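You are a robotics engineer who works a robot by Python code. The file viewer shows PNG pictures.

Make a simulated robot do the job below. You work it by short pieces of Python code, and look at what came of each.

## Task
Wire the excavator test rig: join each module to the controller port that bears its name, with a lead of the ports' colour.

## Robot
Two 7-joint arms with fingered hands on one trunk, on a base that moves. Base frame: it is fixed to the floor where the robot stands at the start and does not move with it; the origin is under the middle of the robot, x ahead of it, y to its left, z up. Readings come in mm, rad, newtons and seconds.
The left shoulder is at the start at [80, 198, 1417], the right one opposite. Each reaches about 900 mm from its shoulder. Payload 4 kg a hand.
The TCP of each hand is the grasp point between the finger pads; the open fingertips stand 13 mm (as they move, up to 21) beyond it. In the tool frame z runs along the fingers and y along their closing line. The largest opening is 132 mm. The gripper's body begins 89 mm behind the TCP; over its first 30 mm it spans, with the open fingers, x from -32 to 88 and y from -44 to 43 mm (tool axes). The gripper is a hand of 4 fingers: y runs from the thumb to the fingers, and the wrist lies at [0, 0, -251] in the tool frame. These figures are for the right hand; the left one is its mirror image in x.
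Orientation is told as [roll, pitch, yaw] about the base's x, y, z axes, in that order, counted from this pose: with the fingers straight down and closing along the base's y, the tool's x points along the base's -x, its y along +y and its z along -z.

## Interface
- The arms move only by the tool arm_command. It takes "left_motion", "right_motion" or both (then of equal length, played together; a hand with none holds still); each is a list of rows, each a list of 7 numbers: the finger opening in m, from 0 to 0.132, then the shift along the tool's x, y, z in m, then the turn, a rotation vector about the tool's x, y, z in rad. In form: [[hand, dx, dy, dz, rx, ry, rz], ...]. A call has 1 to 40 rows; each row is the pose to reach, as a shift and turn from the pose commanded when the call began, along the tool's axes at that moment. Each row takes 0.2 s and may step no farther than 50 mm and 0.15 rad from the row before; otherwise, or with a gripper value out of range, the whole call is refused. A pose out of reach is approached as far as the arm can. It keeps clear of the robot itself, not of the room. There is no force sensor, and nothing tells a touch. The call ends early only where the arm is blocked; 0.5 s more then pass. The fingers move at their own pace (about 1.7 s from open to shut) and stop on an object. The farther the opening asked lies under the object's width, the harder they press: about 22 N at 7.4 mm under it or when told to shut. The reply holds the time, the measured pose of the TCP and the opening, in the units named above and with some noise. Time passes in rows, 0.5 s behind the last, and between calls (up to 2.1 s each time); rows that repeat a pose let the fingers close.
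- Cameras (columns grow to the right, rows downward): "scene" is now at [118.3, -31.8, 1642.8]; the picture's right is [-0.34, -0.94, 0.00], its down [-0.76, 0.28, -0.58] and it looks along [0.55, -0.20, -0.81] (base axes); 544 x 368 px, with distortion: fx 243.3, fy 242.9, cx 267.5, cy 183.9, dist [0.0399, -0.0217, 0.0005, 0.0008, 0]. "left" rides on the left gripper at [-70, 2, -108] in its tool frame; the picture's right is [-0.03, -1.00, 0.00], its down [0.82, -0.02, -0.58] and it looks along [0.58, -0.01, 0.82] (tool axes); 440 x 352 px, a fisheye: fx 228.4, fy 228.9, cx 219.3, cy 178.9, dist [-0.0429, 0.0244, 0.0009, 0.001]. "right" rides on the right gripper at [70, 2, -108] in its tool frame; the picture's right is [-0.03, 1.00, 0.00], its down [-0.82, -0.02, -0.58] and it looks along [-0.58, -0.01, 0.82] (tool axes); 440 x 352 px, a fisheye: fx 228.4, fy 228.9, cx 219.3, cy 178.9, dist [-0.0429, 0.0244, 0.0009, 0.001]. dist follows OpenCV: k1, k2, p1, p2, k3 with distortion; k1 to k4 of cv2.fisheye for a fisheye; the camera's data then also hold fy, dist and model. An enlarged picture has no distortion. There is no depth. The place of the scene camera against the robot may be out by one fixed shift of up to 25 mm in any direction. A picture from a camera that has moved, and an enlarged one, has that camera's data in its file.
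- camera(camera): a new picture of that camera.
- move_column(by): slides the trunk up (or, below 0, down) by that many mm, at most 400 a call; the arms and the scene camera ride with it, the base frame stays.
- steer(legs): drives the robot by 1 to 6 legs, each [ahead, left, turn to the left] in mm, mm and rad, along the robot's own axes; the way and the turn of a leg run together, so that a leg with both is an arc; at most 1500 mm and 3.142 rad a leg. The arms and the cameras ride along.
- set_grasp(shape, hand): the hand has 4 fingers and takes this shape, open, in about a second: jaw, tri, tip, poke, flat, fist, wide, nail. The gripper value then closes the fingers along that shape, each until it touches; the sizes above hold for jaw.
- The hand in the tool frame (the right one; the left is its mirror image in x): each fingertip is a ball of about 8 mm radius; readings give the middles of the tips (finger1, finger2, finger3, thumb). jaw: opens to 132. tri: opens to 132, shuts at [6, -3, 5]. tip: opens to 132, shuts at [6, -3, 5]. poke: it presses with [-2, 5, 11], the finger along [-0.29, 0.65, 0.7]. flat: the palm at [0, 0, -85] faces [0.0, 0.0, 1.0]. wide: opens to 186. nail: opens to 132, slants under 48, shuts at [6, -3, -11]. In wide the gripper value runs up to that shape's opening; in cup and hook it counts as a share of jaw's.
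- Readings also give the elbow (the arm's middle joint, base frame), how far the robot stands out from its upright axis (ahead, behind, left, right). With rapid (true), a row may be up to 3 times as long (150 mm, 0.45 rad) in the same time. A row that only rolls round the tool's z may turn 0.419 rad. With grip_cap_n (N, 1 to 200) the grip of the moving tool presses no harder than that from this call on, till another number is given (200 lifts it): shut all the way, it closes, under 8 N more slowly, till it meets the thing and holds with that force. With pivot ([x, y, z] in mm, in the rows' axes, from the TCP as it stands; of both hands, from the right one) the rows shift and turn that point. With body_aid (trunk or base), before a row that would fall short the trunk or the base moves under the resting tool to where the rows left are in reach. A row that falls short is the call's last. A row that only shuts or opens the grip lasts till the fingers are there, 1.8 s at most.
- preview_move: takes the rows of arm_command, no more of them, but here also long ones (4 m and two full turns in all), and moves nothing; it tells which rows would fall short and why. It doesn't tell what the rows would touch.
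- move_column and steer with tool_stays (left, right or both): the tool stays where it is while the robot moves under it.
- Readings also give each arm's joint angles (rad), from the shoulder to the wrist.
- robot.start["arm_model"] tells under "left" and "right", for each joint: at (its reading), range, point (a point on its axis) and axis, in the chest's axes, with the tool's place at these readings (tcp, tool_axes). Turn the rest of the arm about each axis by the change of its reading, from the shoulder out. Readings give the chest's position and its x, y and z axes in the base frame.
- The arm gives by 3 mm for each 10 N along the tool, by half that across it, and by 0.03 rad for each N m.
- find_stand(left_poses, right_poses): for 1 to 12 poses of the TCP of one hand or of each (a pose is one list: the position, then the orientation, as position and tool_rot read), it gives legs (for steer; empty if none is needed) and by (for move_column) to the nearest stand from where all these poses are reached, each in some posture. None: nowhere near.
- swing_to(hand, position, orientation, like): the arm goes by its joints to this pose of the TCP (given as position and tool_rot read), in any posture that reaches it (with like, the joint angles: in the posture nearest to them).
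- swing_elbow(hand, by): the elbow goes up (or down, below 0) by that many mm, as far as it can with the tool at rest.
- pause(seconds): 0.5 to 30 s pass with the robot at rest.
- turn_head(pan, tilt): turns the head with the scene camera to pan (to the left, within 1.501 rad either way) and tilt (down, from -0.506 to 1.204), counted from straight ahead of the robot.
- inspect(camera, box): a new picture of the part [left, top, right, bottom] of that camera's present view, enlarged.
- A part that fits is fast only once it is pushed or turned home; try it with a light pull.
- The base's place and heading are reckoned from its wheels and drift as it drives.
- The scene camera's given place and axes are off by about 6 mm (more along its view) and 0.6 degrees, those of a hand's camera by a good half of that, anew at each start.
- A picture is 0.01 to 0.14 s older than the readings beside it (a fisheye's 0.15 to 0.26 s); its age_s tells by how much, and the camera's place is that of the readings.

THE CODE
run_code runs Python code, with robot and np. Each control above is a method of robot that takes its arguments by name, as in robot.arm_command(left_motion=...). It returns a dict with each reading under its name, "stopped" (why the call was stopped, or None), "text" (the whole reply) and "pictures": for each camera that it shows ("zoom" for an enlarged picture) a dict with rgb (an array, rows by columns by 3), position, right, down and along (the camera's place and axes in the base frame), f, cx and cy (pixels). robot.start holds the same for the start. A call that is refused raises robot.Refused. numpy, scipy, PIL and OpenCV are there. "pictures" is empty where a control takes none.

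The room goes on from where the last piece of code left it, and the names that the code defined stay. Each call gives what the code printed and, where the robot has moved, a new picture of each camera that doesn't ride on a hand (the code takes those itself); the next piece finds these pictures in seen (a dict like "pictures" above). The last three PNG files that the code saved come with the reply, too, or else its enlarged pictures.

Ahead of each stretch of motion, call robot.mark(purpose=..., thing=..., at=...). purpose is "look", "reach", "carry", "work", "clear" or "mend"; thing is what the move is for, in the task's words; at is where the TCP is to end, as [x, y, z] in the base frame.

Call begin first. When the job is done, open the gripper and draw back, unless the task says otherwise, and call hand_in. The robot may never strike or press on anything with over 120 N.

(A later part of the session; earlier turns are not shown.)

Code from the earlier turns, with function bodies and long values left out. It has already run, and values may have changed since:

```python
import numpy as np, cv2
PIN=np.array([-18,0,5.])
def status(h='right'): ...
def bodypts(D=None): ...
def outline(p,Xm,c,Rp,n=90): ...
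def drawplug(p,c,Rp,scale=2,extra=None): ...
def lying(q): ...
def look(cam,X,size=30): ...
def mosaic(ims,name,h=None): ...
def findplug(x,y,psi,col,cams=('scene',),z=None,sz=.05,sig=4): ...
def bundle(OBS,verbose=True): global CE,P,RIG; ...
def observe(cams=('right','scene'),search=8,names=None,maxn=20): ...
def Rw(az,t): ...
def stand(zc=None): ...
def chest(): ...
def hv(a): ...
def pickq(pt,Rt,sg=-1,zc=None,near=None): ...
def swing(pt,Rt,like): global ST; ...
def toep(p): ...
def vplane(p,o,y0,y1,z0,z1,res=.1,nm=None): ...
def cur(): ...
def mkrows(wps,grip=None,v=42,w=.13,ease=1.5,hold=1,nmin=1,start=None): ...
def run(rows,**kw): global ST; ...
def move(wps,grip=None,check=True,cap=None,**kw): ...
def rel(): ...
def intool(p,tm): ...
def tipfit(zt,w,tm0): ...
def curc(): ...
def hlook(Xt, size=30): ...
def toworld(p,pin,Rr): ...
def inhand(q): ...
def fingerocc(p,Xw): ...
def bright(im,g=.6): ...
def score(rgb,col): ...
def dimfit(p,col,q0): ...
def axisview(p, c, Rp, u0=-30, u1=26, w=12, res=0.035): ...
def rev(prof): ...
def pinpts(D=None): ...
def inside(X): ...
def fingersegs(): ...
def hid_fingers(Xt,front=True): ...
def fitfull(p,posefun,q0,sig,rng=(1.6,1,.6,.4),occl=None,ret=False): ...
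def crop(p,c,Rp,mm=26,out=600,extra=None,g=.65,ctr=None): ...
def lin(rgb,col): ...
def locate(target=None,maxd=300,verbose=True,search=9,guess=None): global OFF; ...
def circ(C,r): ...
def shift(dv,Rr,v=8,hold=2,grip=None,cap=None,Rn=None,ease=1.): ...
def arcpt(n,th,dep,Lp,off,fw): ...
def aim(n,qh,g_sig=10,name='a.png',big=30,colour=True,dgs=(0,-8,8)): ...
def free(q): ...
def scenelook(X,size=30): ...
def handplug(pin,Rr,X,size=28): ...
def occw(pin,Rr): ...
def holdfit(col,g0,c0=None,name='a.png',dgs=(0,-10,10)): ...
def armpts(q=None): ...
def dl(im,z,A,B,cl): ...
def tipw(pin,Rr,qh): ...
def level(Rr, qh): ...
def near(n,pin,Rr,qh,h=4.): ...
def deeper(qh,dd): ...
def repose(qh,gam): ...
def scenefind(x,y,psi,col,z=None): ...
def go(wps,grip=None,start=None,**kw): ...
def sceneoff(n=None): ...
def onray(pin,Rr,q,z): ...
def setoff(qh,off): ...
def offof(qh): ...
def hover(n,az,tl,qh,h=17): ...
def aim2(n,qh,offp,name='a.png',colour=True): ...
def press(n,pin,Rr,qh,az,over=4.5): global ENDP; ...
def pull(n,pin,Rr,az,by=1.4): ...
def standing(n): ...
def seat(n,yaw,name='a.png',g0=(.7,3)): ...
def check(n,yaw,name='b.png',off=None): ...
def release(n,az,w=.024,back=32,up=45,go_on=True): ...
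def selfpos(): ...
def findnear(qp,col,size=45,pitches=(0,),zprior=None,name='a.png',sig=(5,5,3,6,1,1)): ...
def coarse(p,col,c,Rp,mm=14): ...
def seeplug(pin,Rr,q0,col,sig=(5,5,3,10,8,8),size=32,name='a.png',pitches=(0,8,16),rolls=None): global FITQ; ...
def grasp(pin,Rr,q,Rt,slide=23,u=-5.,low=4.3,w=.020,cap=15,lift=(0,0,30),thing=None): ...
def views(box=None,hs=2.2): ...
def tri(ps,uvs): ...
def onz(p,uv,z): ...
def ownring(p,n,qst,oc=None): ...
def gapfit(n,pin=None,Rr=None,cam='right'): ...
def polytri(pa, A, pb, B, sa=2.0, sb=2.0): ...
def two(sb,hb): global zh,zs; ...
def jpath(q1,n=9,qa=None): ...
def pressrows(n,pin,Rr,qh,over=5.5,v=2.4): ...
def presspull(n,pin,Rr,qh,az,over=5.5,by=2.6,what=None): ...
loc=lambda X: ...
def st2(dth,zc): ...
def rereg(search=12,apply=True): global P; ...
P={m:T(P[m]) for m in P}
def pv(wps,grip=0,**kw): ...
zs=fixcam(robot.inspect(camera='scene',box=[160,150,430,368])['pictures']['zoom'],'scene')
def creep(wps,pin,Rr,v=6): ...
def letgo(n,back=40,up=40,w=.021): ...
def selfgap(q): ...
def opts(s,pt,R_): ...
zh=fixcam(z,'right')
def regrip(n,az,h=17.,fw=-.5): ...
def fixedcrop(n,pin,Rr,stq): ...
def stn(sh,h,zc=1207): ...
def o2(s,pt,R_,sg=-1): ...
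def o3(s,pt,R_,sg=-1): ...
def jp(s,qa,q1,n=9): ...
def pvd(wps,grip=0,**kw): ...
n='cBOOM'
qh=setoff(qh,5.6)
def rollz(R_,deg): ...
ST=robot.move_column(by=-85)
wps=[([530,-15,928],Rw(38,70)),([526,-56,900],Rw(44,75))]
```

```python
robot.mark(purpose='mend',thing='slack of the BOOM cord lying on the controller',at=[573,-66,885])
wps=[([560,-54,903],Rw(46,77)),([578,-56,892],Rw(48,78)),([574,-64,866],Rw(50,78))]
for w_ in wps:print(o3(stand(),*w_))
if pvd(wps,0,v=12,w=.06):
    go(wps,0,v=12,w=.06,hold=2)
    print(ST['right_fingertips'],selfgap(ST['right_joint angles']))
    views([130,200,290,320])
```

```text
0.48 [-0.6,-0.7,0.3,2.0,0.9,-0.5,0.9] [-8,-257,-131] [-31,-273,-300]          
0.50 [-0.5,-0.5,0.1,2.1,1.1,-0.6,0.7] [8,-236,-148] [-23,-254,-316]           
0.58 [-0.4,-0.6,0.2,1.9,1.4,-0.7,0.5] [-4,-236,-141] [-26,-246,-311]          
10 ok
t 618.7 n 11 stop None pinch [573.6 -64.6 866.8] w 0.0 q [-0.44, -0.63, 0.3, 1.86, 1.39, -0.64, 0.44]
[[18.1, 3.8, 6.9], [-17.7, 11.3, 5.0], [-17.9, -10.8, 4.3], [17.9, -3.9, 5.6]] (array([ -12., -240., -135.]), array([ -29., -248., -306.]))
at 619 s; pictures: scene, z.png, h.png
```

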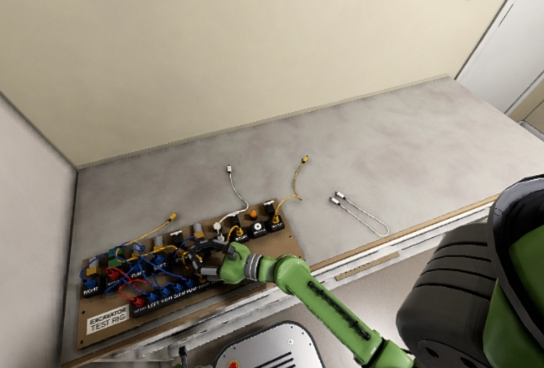

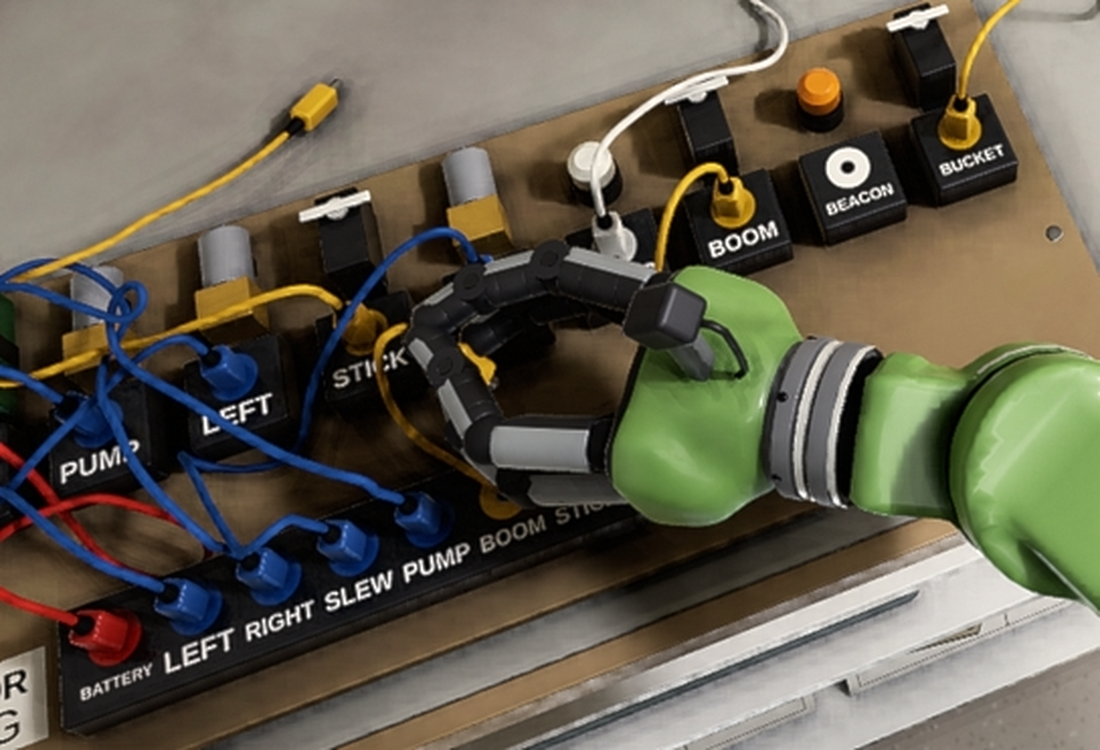

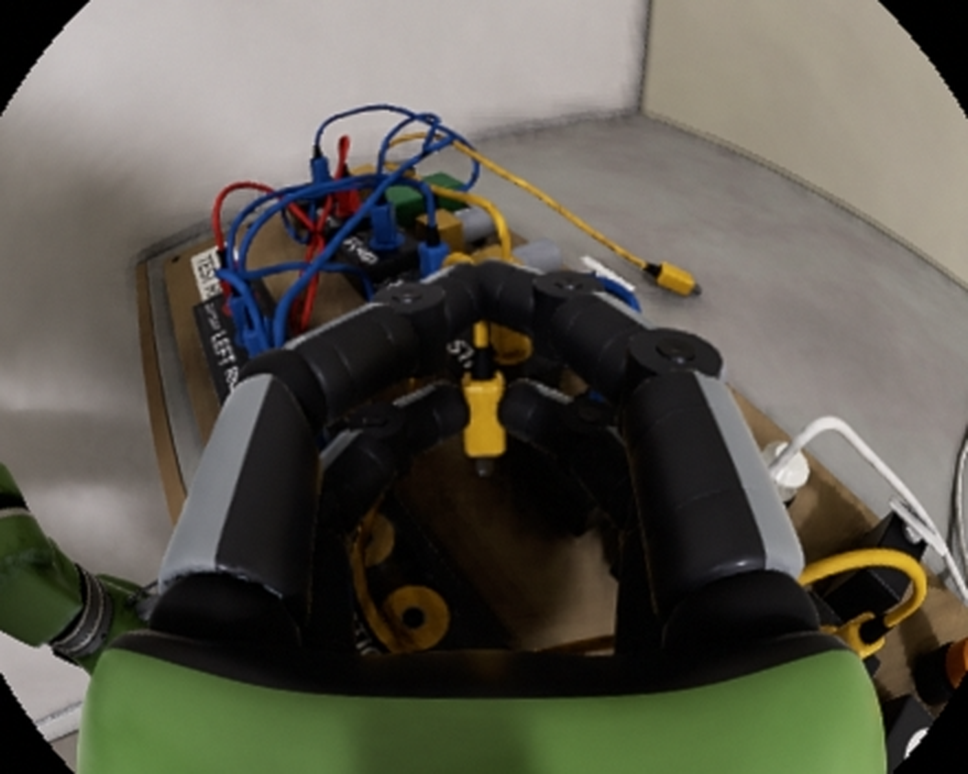

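```python
wps=[([545,-60,884],Rw(46,77)),([500,-56,880],Rw(42,76))]
for w_ in wps:print(o3(stand(),*w_))
if pvd(wps,0,v=14,w=.06):
    go(wps,0,v=14,w=.06,hold=2)
    print(ST['right_fingertips'],selfgap(ST['right_joint angles']))
    pin,Rr=locate(verbose=True);print((pin).round(1),tipw(pin,Rr,qh)[0].round(1))
    two([165,240,255,301],[140,130,310,300])
```

```text
0.39 [-0.6,-0.5,-0.0,2.2,0.9,-0.4,0.8] [7,-248,-143] [-42,-283,-304]          
0.29 [-1.0,-0.6,-0.1,2.3,-0.4,-0.3,2.2] [24,-275,-139] [-24,-344,-288]        
9 ok
t 621.2 n 10 stop None pinch [500.4 -55.7 878.4] w 0.0 q [-0.98, -0.74, 0.15, 2.12, -0.53, -0.28, 2.27]
[[18.1, 3.8, 6.9], [-17.7, 11.3, 5.0], [-17.9, -10.8, 4.3], [17.9, -3.9, 5.6]] (array([  15., -292., -123.]), array([ -21., -345., -283.]))
loc off [ 1.1  2.1 -2.2] rot [-0.03  0.    0.07] inl 49/59 {'cBOOM': 31, 'cSTICK': 28}
[500.1 -52.7 879.2] [497.2 -54.7 855. ]
at 621 s; pictures: scene, a.png
```

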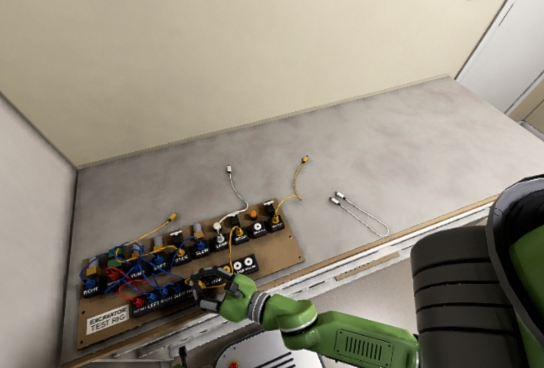

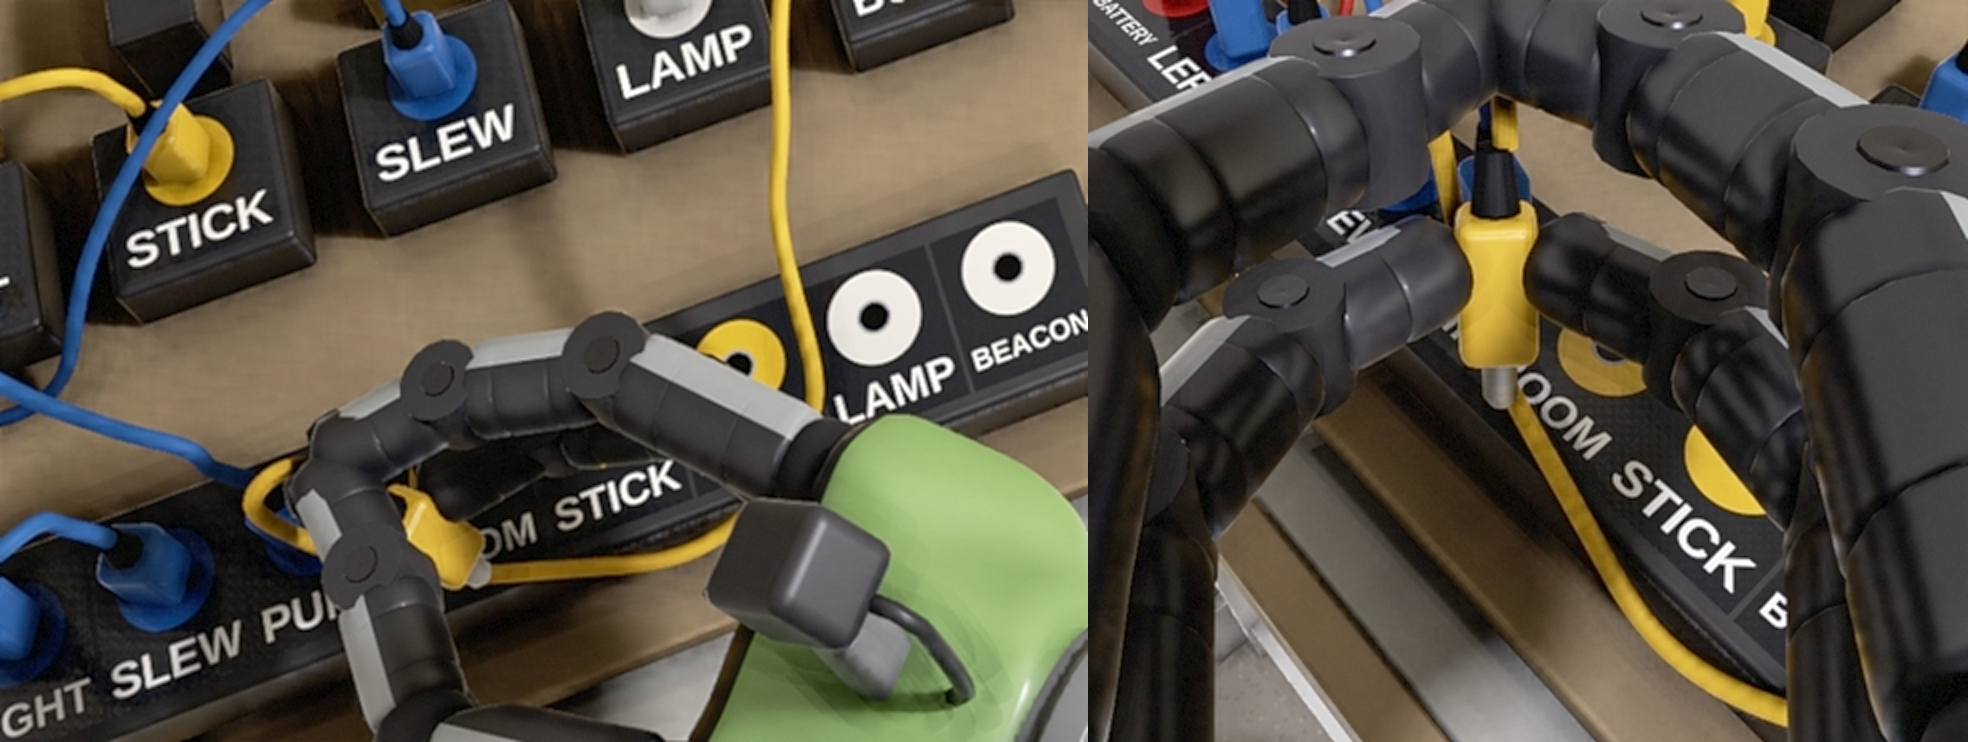

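```python
Rt=Rw(40,76);t_=tipw(np.zeros(3),Rt,qh)[0]
wps=[(np.array([486,-42,850])-t_,Rt),(np.array([487,-44,832.])-t_,Rt)]
if pv(wps,0,v=9,w=.05,start=(pin,Rr)):
    run(mkrows(wps,grip=0,v=9,w=.05,hold=2,start=(pin,Rr)))
    pin,Rr=locate(verbose=True);print((pin).round(1),tipw(pin,Rr,qh)[0].round(1))
    two([165,240,255,301],[140,130,310,300])
```

```text
7 every row is in reach
t 622.9 n 8 stop None pinch [490.5 -45.6 855.2] w 0.0 q [-1.16, -0.64, 0.01, 2.12, -0.99, -0.45, 2.85]
loc off [ 3.6  2.6 -2. ] rot [-0.03 -0.02 -0.01] inl 115/124 {'cBOOM': 21, 'cLAMP': 31, 'cBEACON': 72}
[491.1 -42.6 856.7] [488.2 -44.7 832.5]
at 623 s; pictures: scene, a.png
```

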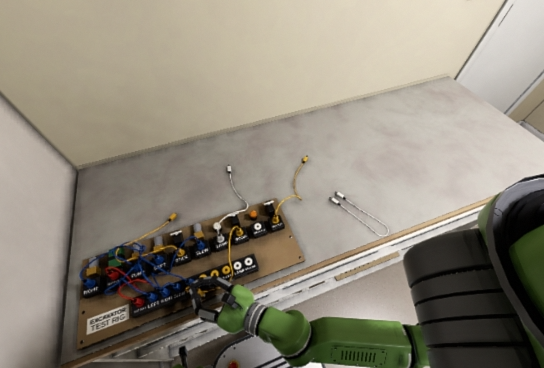

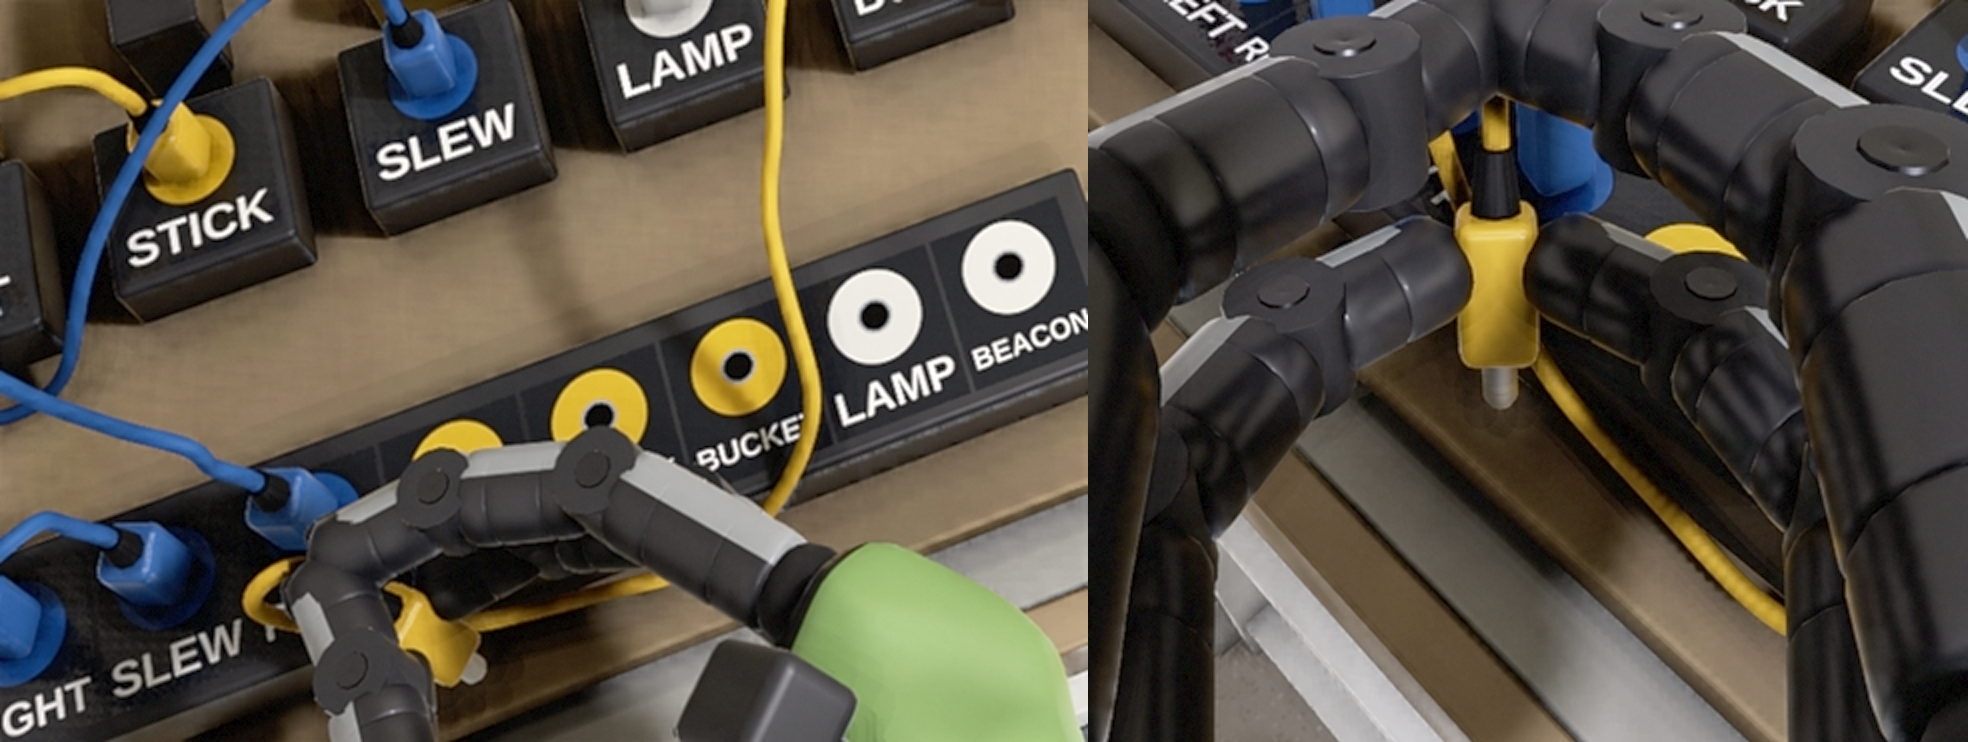

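```python
X=polytri(zh,[(1545-1088,365),(1600-1088,440),(1680-1088,520),(1780-1088,620)],zs,[(470,624),(490,620),(580,600),(660,580),(730,550),(775,510),(812,420)])
print(onz(zs,[[800/2,465/2],[1080/2,368/2]],828.5).round(),P['cBOOM'].round(),P['cBUCKET'].round(),sceneoff('cBOOM').round(1))
print(onz(zs,[[700/2,290/2],[1070/2,172/2]],828.5).round())
```

```text
[495. -49. 833.] 0.0
[495. -61. 823.] 0.0
[489. -79. 827.] 0.1
[489. -98. 818.] 0.2
[[ 496. -124.  828.]
 [ 488. -189.  828.]] [529. -55. 829.] [ 523. -119.  829.] [-0.8 -0.2  0. ]
[[ 543. -117.  828.]
 [ 531. -206.  828.]]
at 623 s; pictures: 2302_zoom.png, 2304_zoom.png, 2306_zoom.png
```

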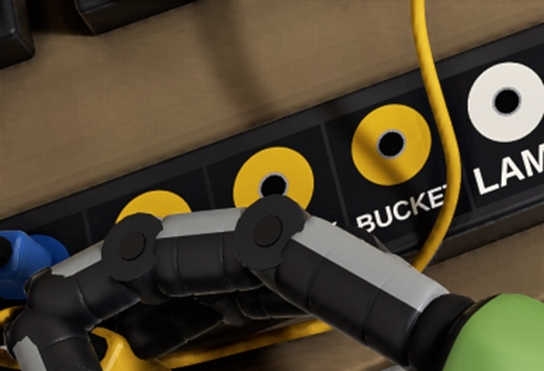

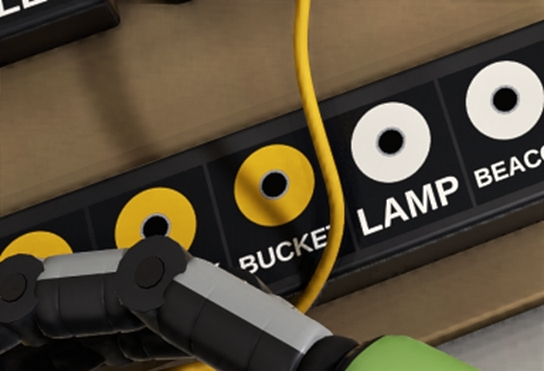

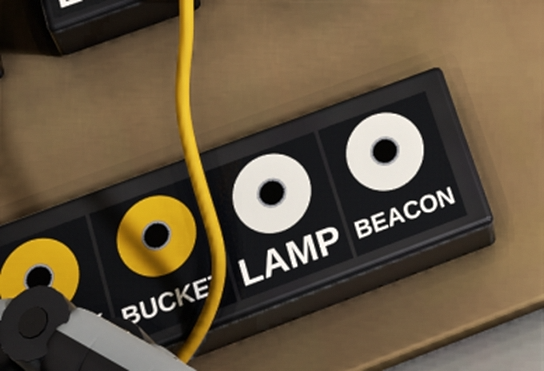

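```python
def tp(x,y,z,R_):return (np.array([x,y,z],float)-tipw(np.zeros(3),R_,qh)[0],R_)
wps=[tp(492,-47,830.8,Rw(40,76)),tp(508,-51,830.8,Rw(42,76)),tp(526,-65,830.8,Rw(45,77)),tp(549,-66,830.8,Rw(48,77)),tp(562,-64,829,Rw(50,77))]
if pv(wps,0,v=6,w=.04,start=(pin,Rr)):
    run(mkrows(wps,grip=0,v=6,w=.04,hold=2,start=(pin,Rr)))
    pin,Rr=locate(verbose=True);print((pin).round(1),tipw(pin,Rr,qh)[0].round(1),ST['right_fingertips'])
    two([165,230,265,298],[130,130,310,310])
```

```text
16 every row is in reach
t 625.0 n 17 stop stopped in row 7 (right hand): the arm was blocked; the commanded pose is now the measured one pinch [509.  -57.9 848.2] w 0.0 q [-0.92, -0.7, 0.12, 2.04, -0.42, -0.18, 2.13] stopped in row 7 (right hand): the arm was blocked; the commanded pose is now the measured one
no rings
[511.1 -52.7 848.4] [507.6 -54.1 824.2] [[18.1, 3.8, 6.9], [-18.5, 8.4, 4.5], [-17.9, -10.8, 4.3], [17.9, -3.9, 5.6]]
at 626 s; pictures: scene, a.png
```

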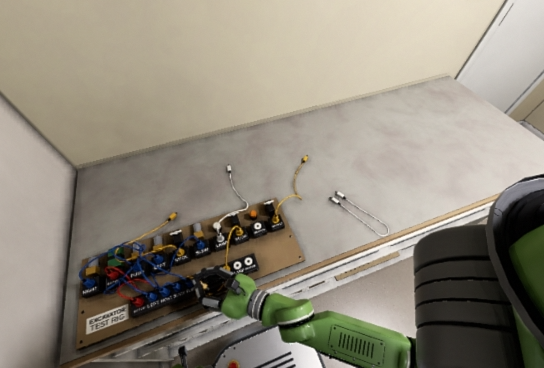

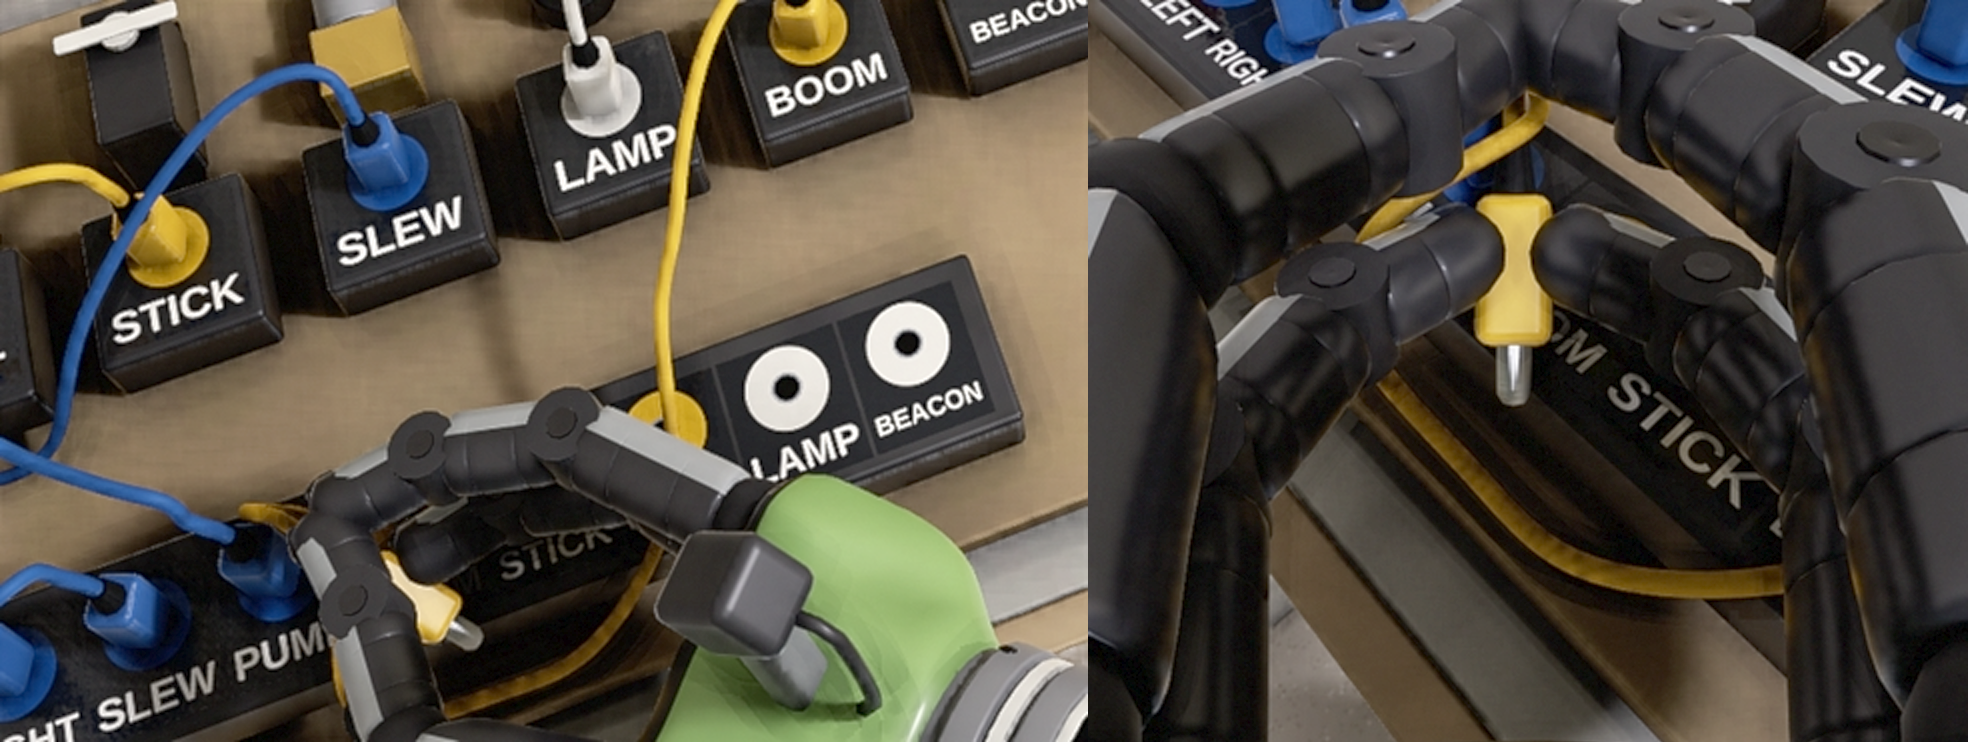

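```python
qb=holdfit('y',130,dgs=(0,-12,12),c0=np.array([-23.,-1.,13.]))
print(tipw(pin,Rr,qb)[0].round(1),tipw(pin,Rr,qb)[1].round(2),ST['right_gripper_width'],cur()[0].round(1),ST['right_tool_rot'])
views([170,230,270,310],None)
```

```text
inhand [-24.7  -2.3   9.2 130.4  -1.4  -0.7] (109, 130) pinch u,off [-2.5  2.2  7.6]
[498.7 -59.  829.7] [-0.64 -0.51 -0.58] 0.0 [509.  -57.9 848.2] [-0.168, 1.322, -2.574]
at 626 s; pictures: a.png, z.png
```

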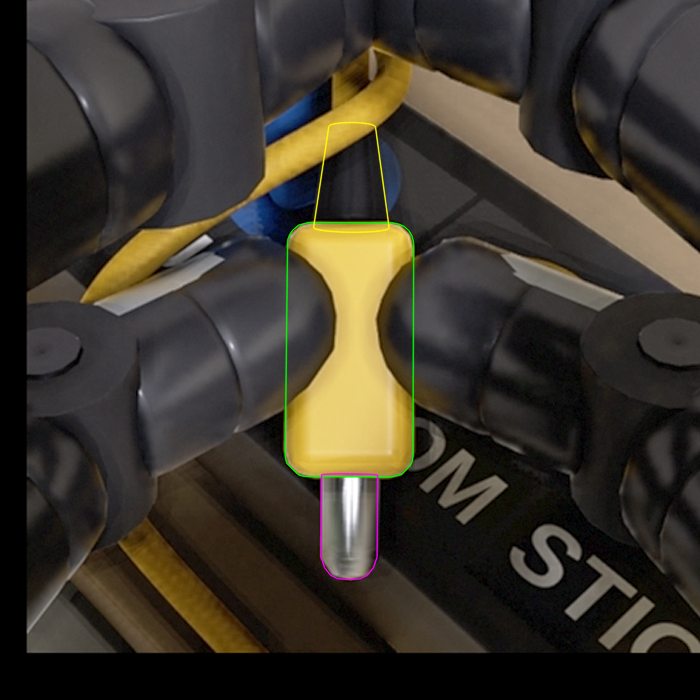

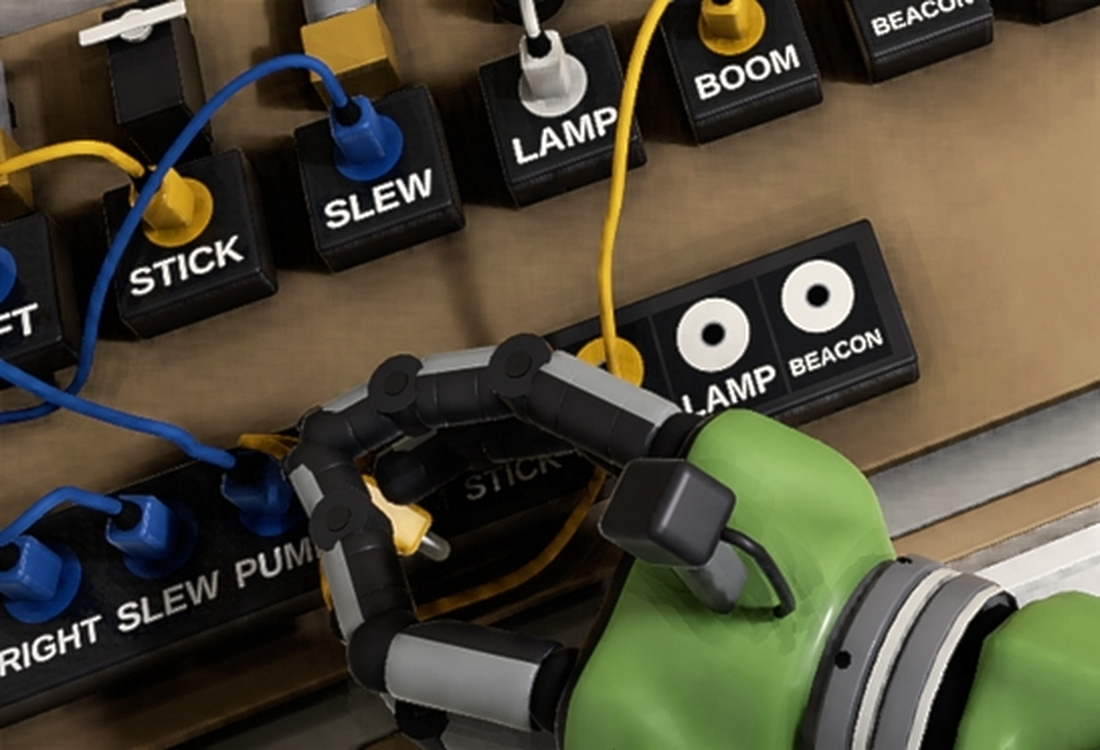

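```python
robot.mark(purpose='mend',thing='yellow BOOM plug, slipped in the fingers: set it down to grip anew',at=[778,-140,812])
ST=robot.move_column(by=80);status();print(stand(),cur()[0].round(),ST['right_fingertips'])
qb=holdfit('y',130,dgs=(0,),c0=qb[:3])
views([150,200,290,320])
```

```text
t 627.5 stop None right [508.0, -57.0, 946.8] [-0.159, 1.322, -2.565] w 0.0 q [-0.916, -0.723, 0.164, 2.021, -0.419, -0.18, 2.133]
(180.5, -110.4, np.float64(-0.10398711954608018), 1365.4) [508. -56. 928.] [[18.1, 3.8, 6.9], [-18.5, 8.4, 4.5], [-17.9, -10.8, 4.3], [17.9, -3.9, 5.6]]
inhand [-23.6  -2.2   8.  126.9  -1.5   0.7] (109, 130) pinch u,off [-2.7  2.2  5.7]
at 627 s; pictures: scene, a.png, z.png, h.png
```

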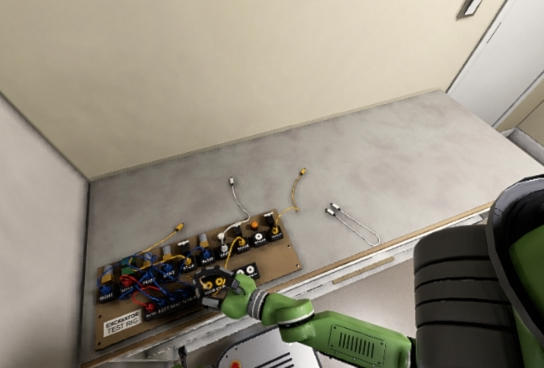

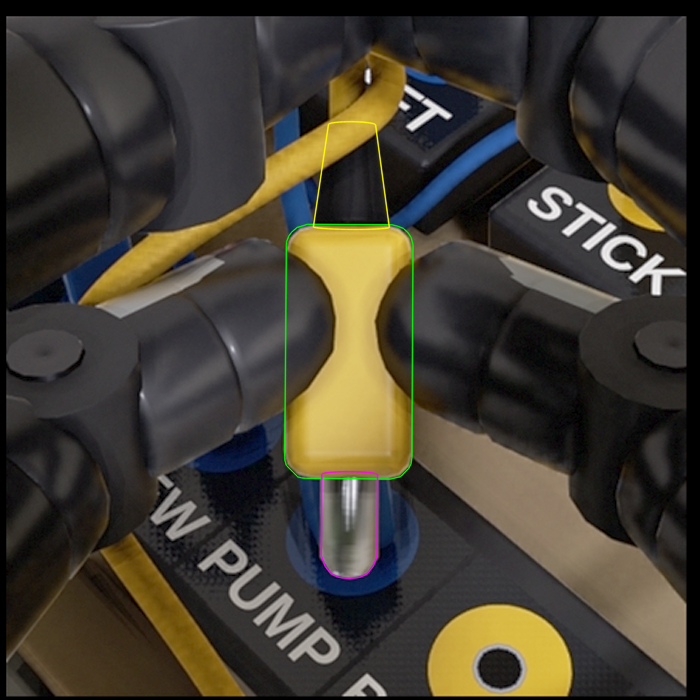

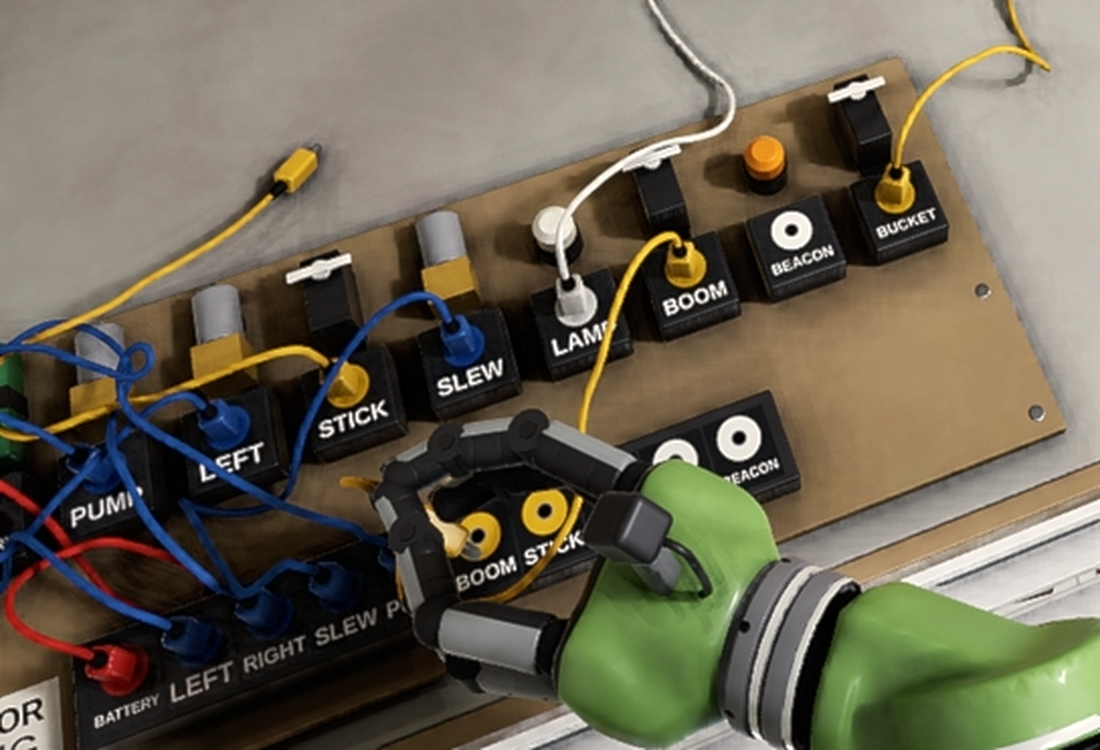

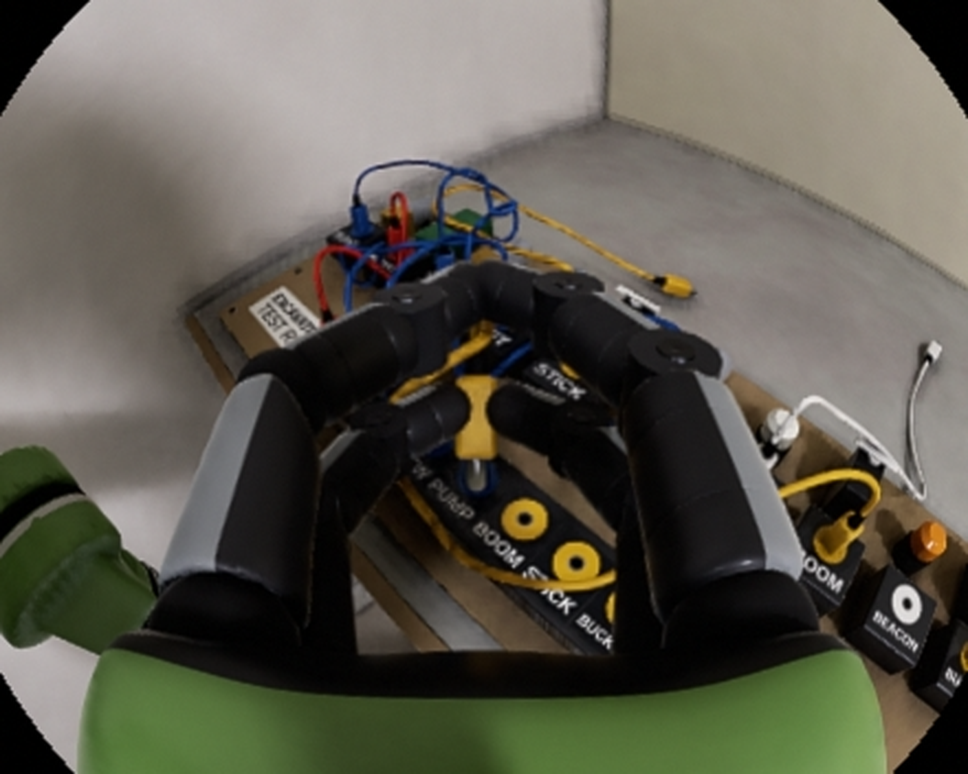

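```python
for zc,p_,a,t in[(1365,[535,-62,975],42,60),(1365,[630,-90,1010],62,48),(1365,[715,-115,1030],110,28),(1245,[715,-115,910],110,28),(1245,[755,-130,910],155,12),(1245,[775,-138,895],195,5),(1180,[775,-138,830],195,5),(1180,[778,-138,808],195,3)]:print(zc,p_,a,t,o3(stand(zc),p_,Rw(a,t)))
print('regrip j6>0',o3(stand(1180),[778,-138,808],Rw(-165,3),1),o3(stand(1180),[765,-142,836],Rw(-165,3),1))
W=[([535,-62,975],42,60),([630,-90,1010],62,48),([715,-115,1035],110,28)]
wps=[(p_,Rw(a,t)) for p_,a,t in W];pvd(wps,0,v=20,w=.09)
```

```text
1365 [535, -62, 975] 42 60 0.42 [-0.8,-0.7,0.4,2.1,0.3,-0.9,1.7] [-3,-275,-125] [-12,-285,-296]          
1365 [630, -90, 1010] 62 48 0.75 [-0.3,-0.3,0.6,1.8,1.2,-1.9,1.5] [32,-212,-161] [117,-184,-307]          
1365 [715, -115, 1030] 110 28 0.40 [-0.3,0.3,1.1,0.4,1.4,-2.4,0.9] [124,-183,-160] [288,-132,-150]          
1245 [715, -115, 910] 110 28 0.40 [-0.3,0.3,1.1,0.4,1.4,-2.4,0.9] [124,-183,-160] [288,-132,-150]          
1245 [755, -130, 910] 155 12 0.29 [-0.4,0.6,0.8,0.3,1.2,-2.6,0.2] [169,-158,-135] [326,-91,-115]           
1245 [775, -138, 895] 195 5 0.34 [-0.4,0.6,0.8,0.4,0.9,-2.4,-0.6] [163,-159,-139] [320,-89,-128]          
1180 [775, -138, 830] 195 5 0.34 [-0.4,0.6,0.8,0.4,0.9,-2.4,-0.6] [163,-159,-139] [320,-89,-128]          
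1180 [778, -138, 808] 195 3 0.45 [-0.4,0.5,0.8,0.5,0.9,-2.4,-0.6] [157,-162,-143] [314,-92,-150]          
regrip j6>0 0.45 [-0.4,0.5,0.8,0.5,2.3,2.4,0.7] [157,-162,-143] [314,-92,-150]             0.39 [-0.4,0.5,1.0,0.4,2.2,2.4,0.7] [147,-166,-149] [304,-96,-137]            
22 ok
at 627 s; pictures: scene
```

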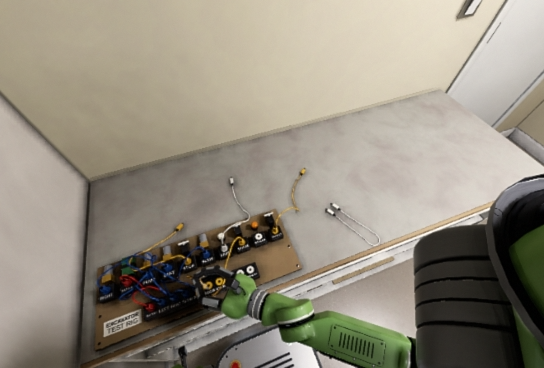

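```python
go(wps,0,v=20,w=.09,hold=1)
print(ST['right_fingertips'])
views([140,130,320,300])
```

```text
t 632.5 n 22 stop None pinch [ 715.8 -114.  1035.1] w 0.0 q [-0.3, 0.35, 0.83, 0.81, 1.66, -2.67, 1.2]
[[18.1, 3.8, 6.9], [-18.5, 8.4, 4.5], [-17.9, -10.8, 4.3], [17.9, -3.9, 5.6]]
at 633 s; pictures: scene, z.png, h.png
```

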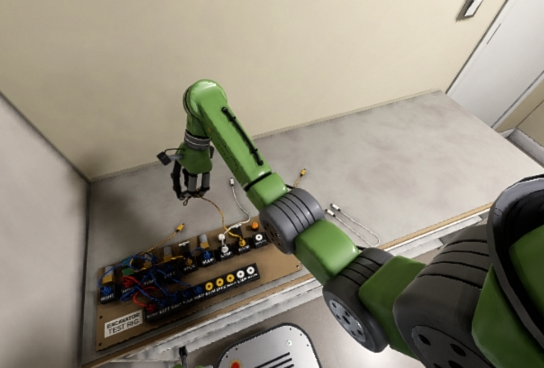

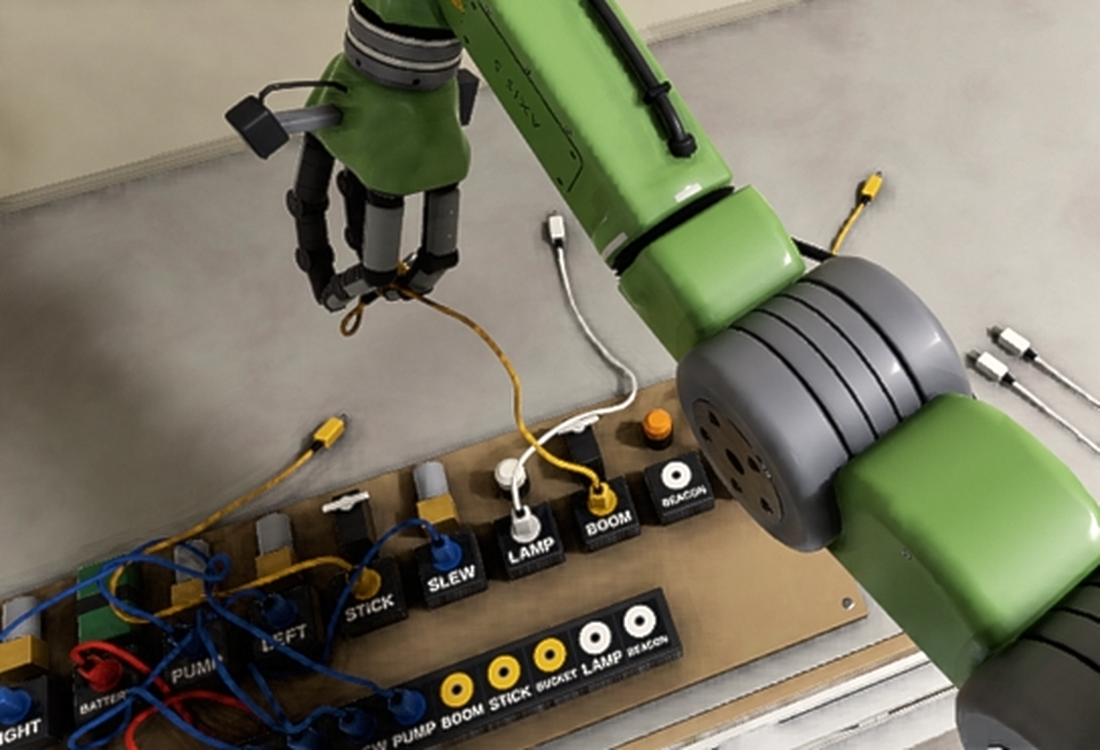

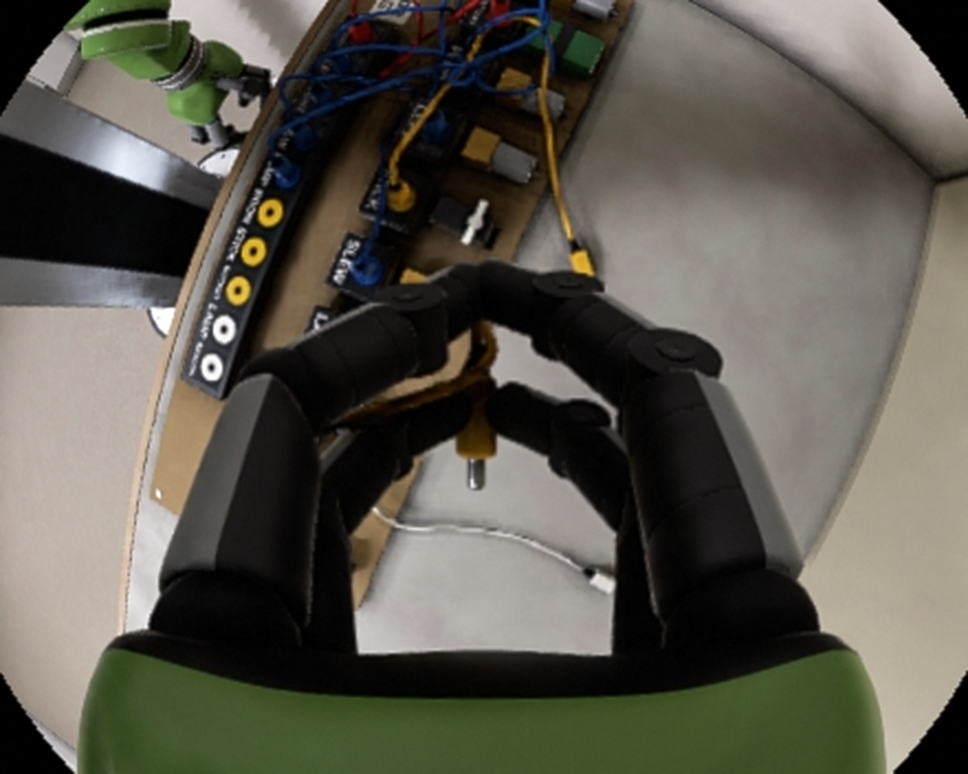

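```python
ST=robot.move_column(by=-125);status()
W=[([752,-128,912],155,12),([776,-136,892],198,5)]
wps=[(p_,Rw(a,t)) for p_,a,t in W]
if pvd(wps,0,v=18,w=.1):
    go(wps,0,v=18,w=.1,hold=1)
    print(ST['right_fingertips'],stand())
    views([130,110,310,280])
```

```text
t 635.1 stop None right [711.2, -102.2, 925.0] [-0.001, 0.489, -1.226] w 0.0 q [-0.302, 0.349, 0.846, 0.785, 1.651, -2.662, 1.19]
19 ok
t 639.2 n 19 stop None pinch [ 776.  -136.   891.1] w 0.0 q [-0.43, 0.72, 0.3, 0.95, 1.29, -2.86, -0.28]
[[18.1, 3.8, 6.9], [-18.5, 8.4, 4.5], [-17.9, -10.8, 4.3], [17.9, -3.9, 5.6]] (182.3, -110.1, np.float64(-0.10398711954608018), 1243.9)
at 639 s; pictures: scene, z.png, h.png
```

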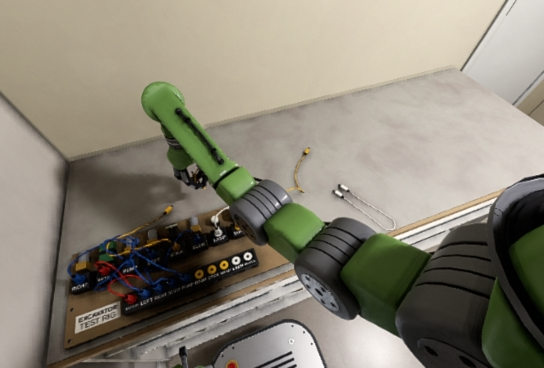

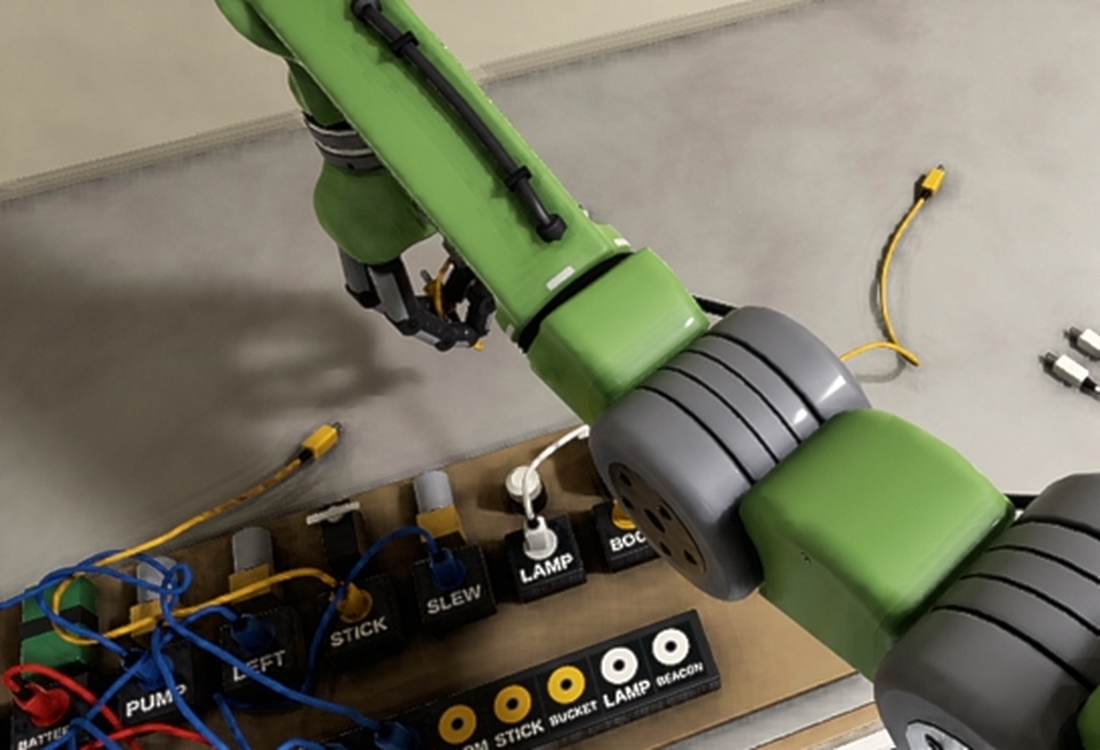

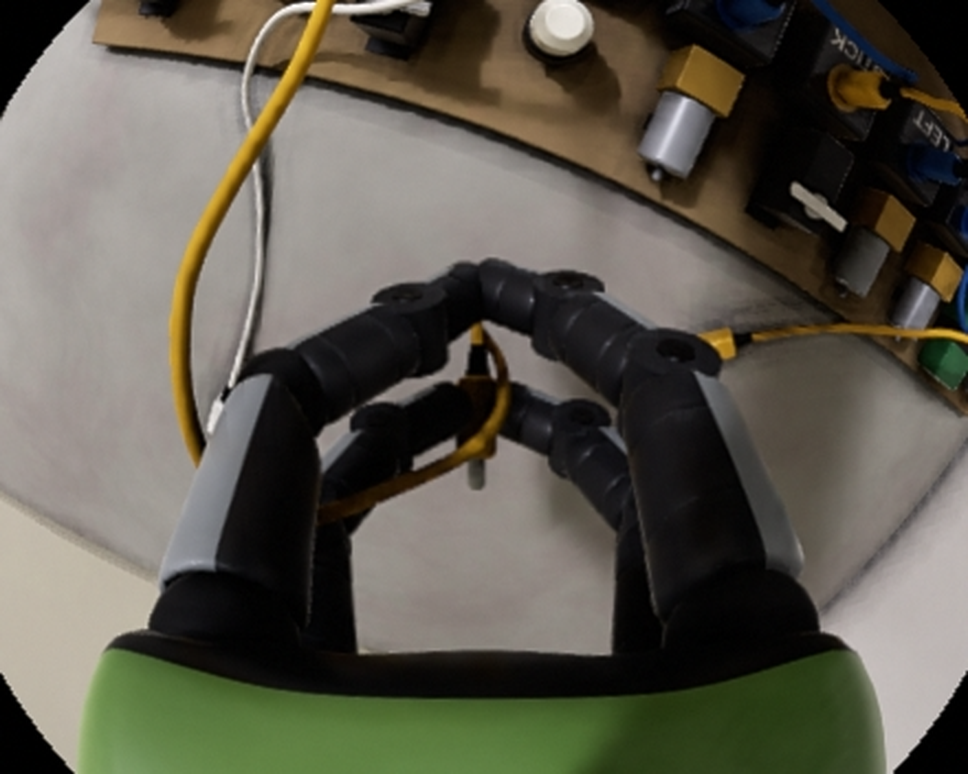

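```python
ST=robot.move_column(by=-70);status();print(cur()[0].round(1),stand())
p,Rc_=cur()
run(mkrows([(p*[1,1,0]+[0,0,815],Rc_)],grip=0,v=5,hold=0,ease=0)+[])
run([[.045,0,0,0,0,0,0]]*2)
views([130,110,310,280])
```

```text
t 640.5 stop None right [759.4, -140.5, 828.8] [-0.003, 0.087, 0.318] w 0.0 q [-0.429, 0.735, 0.283, 0.955, 1.283, -2.852, -0.279]
[ 776.  -135.   822.3] (182.2, -109.0, np.float64(-0.10388765887206478), 1175.9)
t 641.6 n 2 stop None pinch [ 777.8 -135.6  815.6] w 0.0 q [-0.43, 0.75, 0.24, 0.98, 1.25, -2.81, -0.32]
t 643.0 n 2 stop None pinch [ 774.8 -136.4  812.4] w 44.5 q [-0.43, 0.74, 0.24, 0.98, 1.25, -2.81, -0.32]
at 643 s; pictures: scene, z.png, h.png
```

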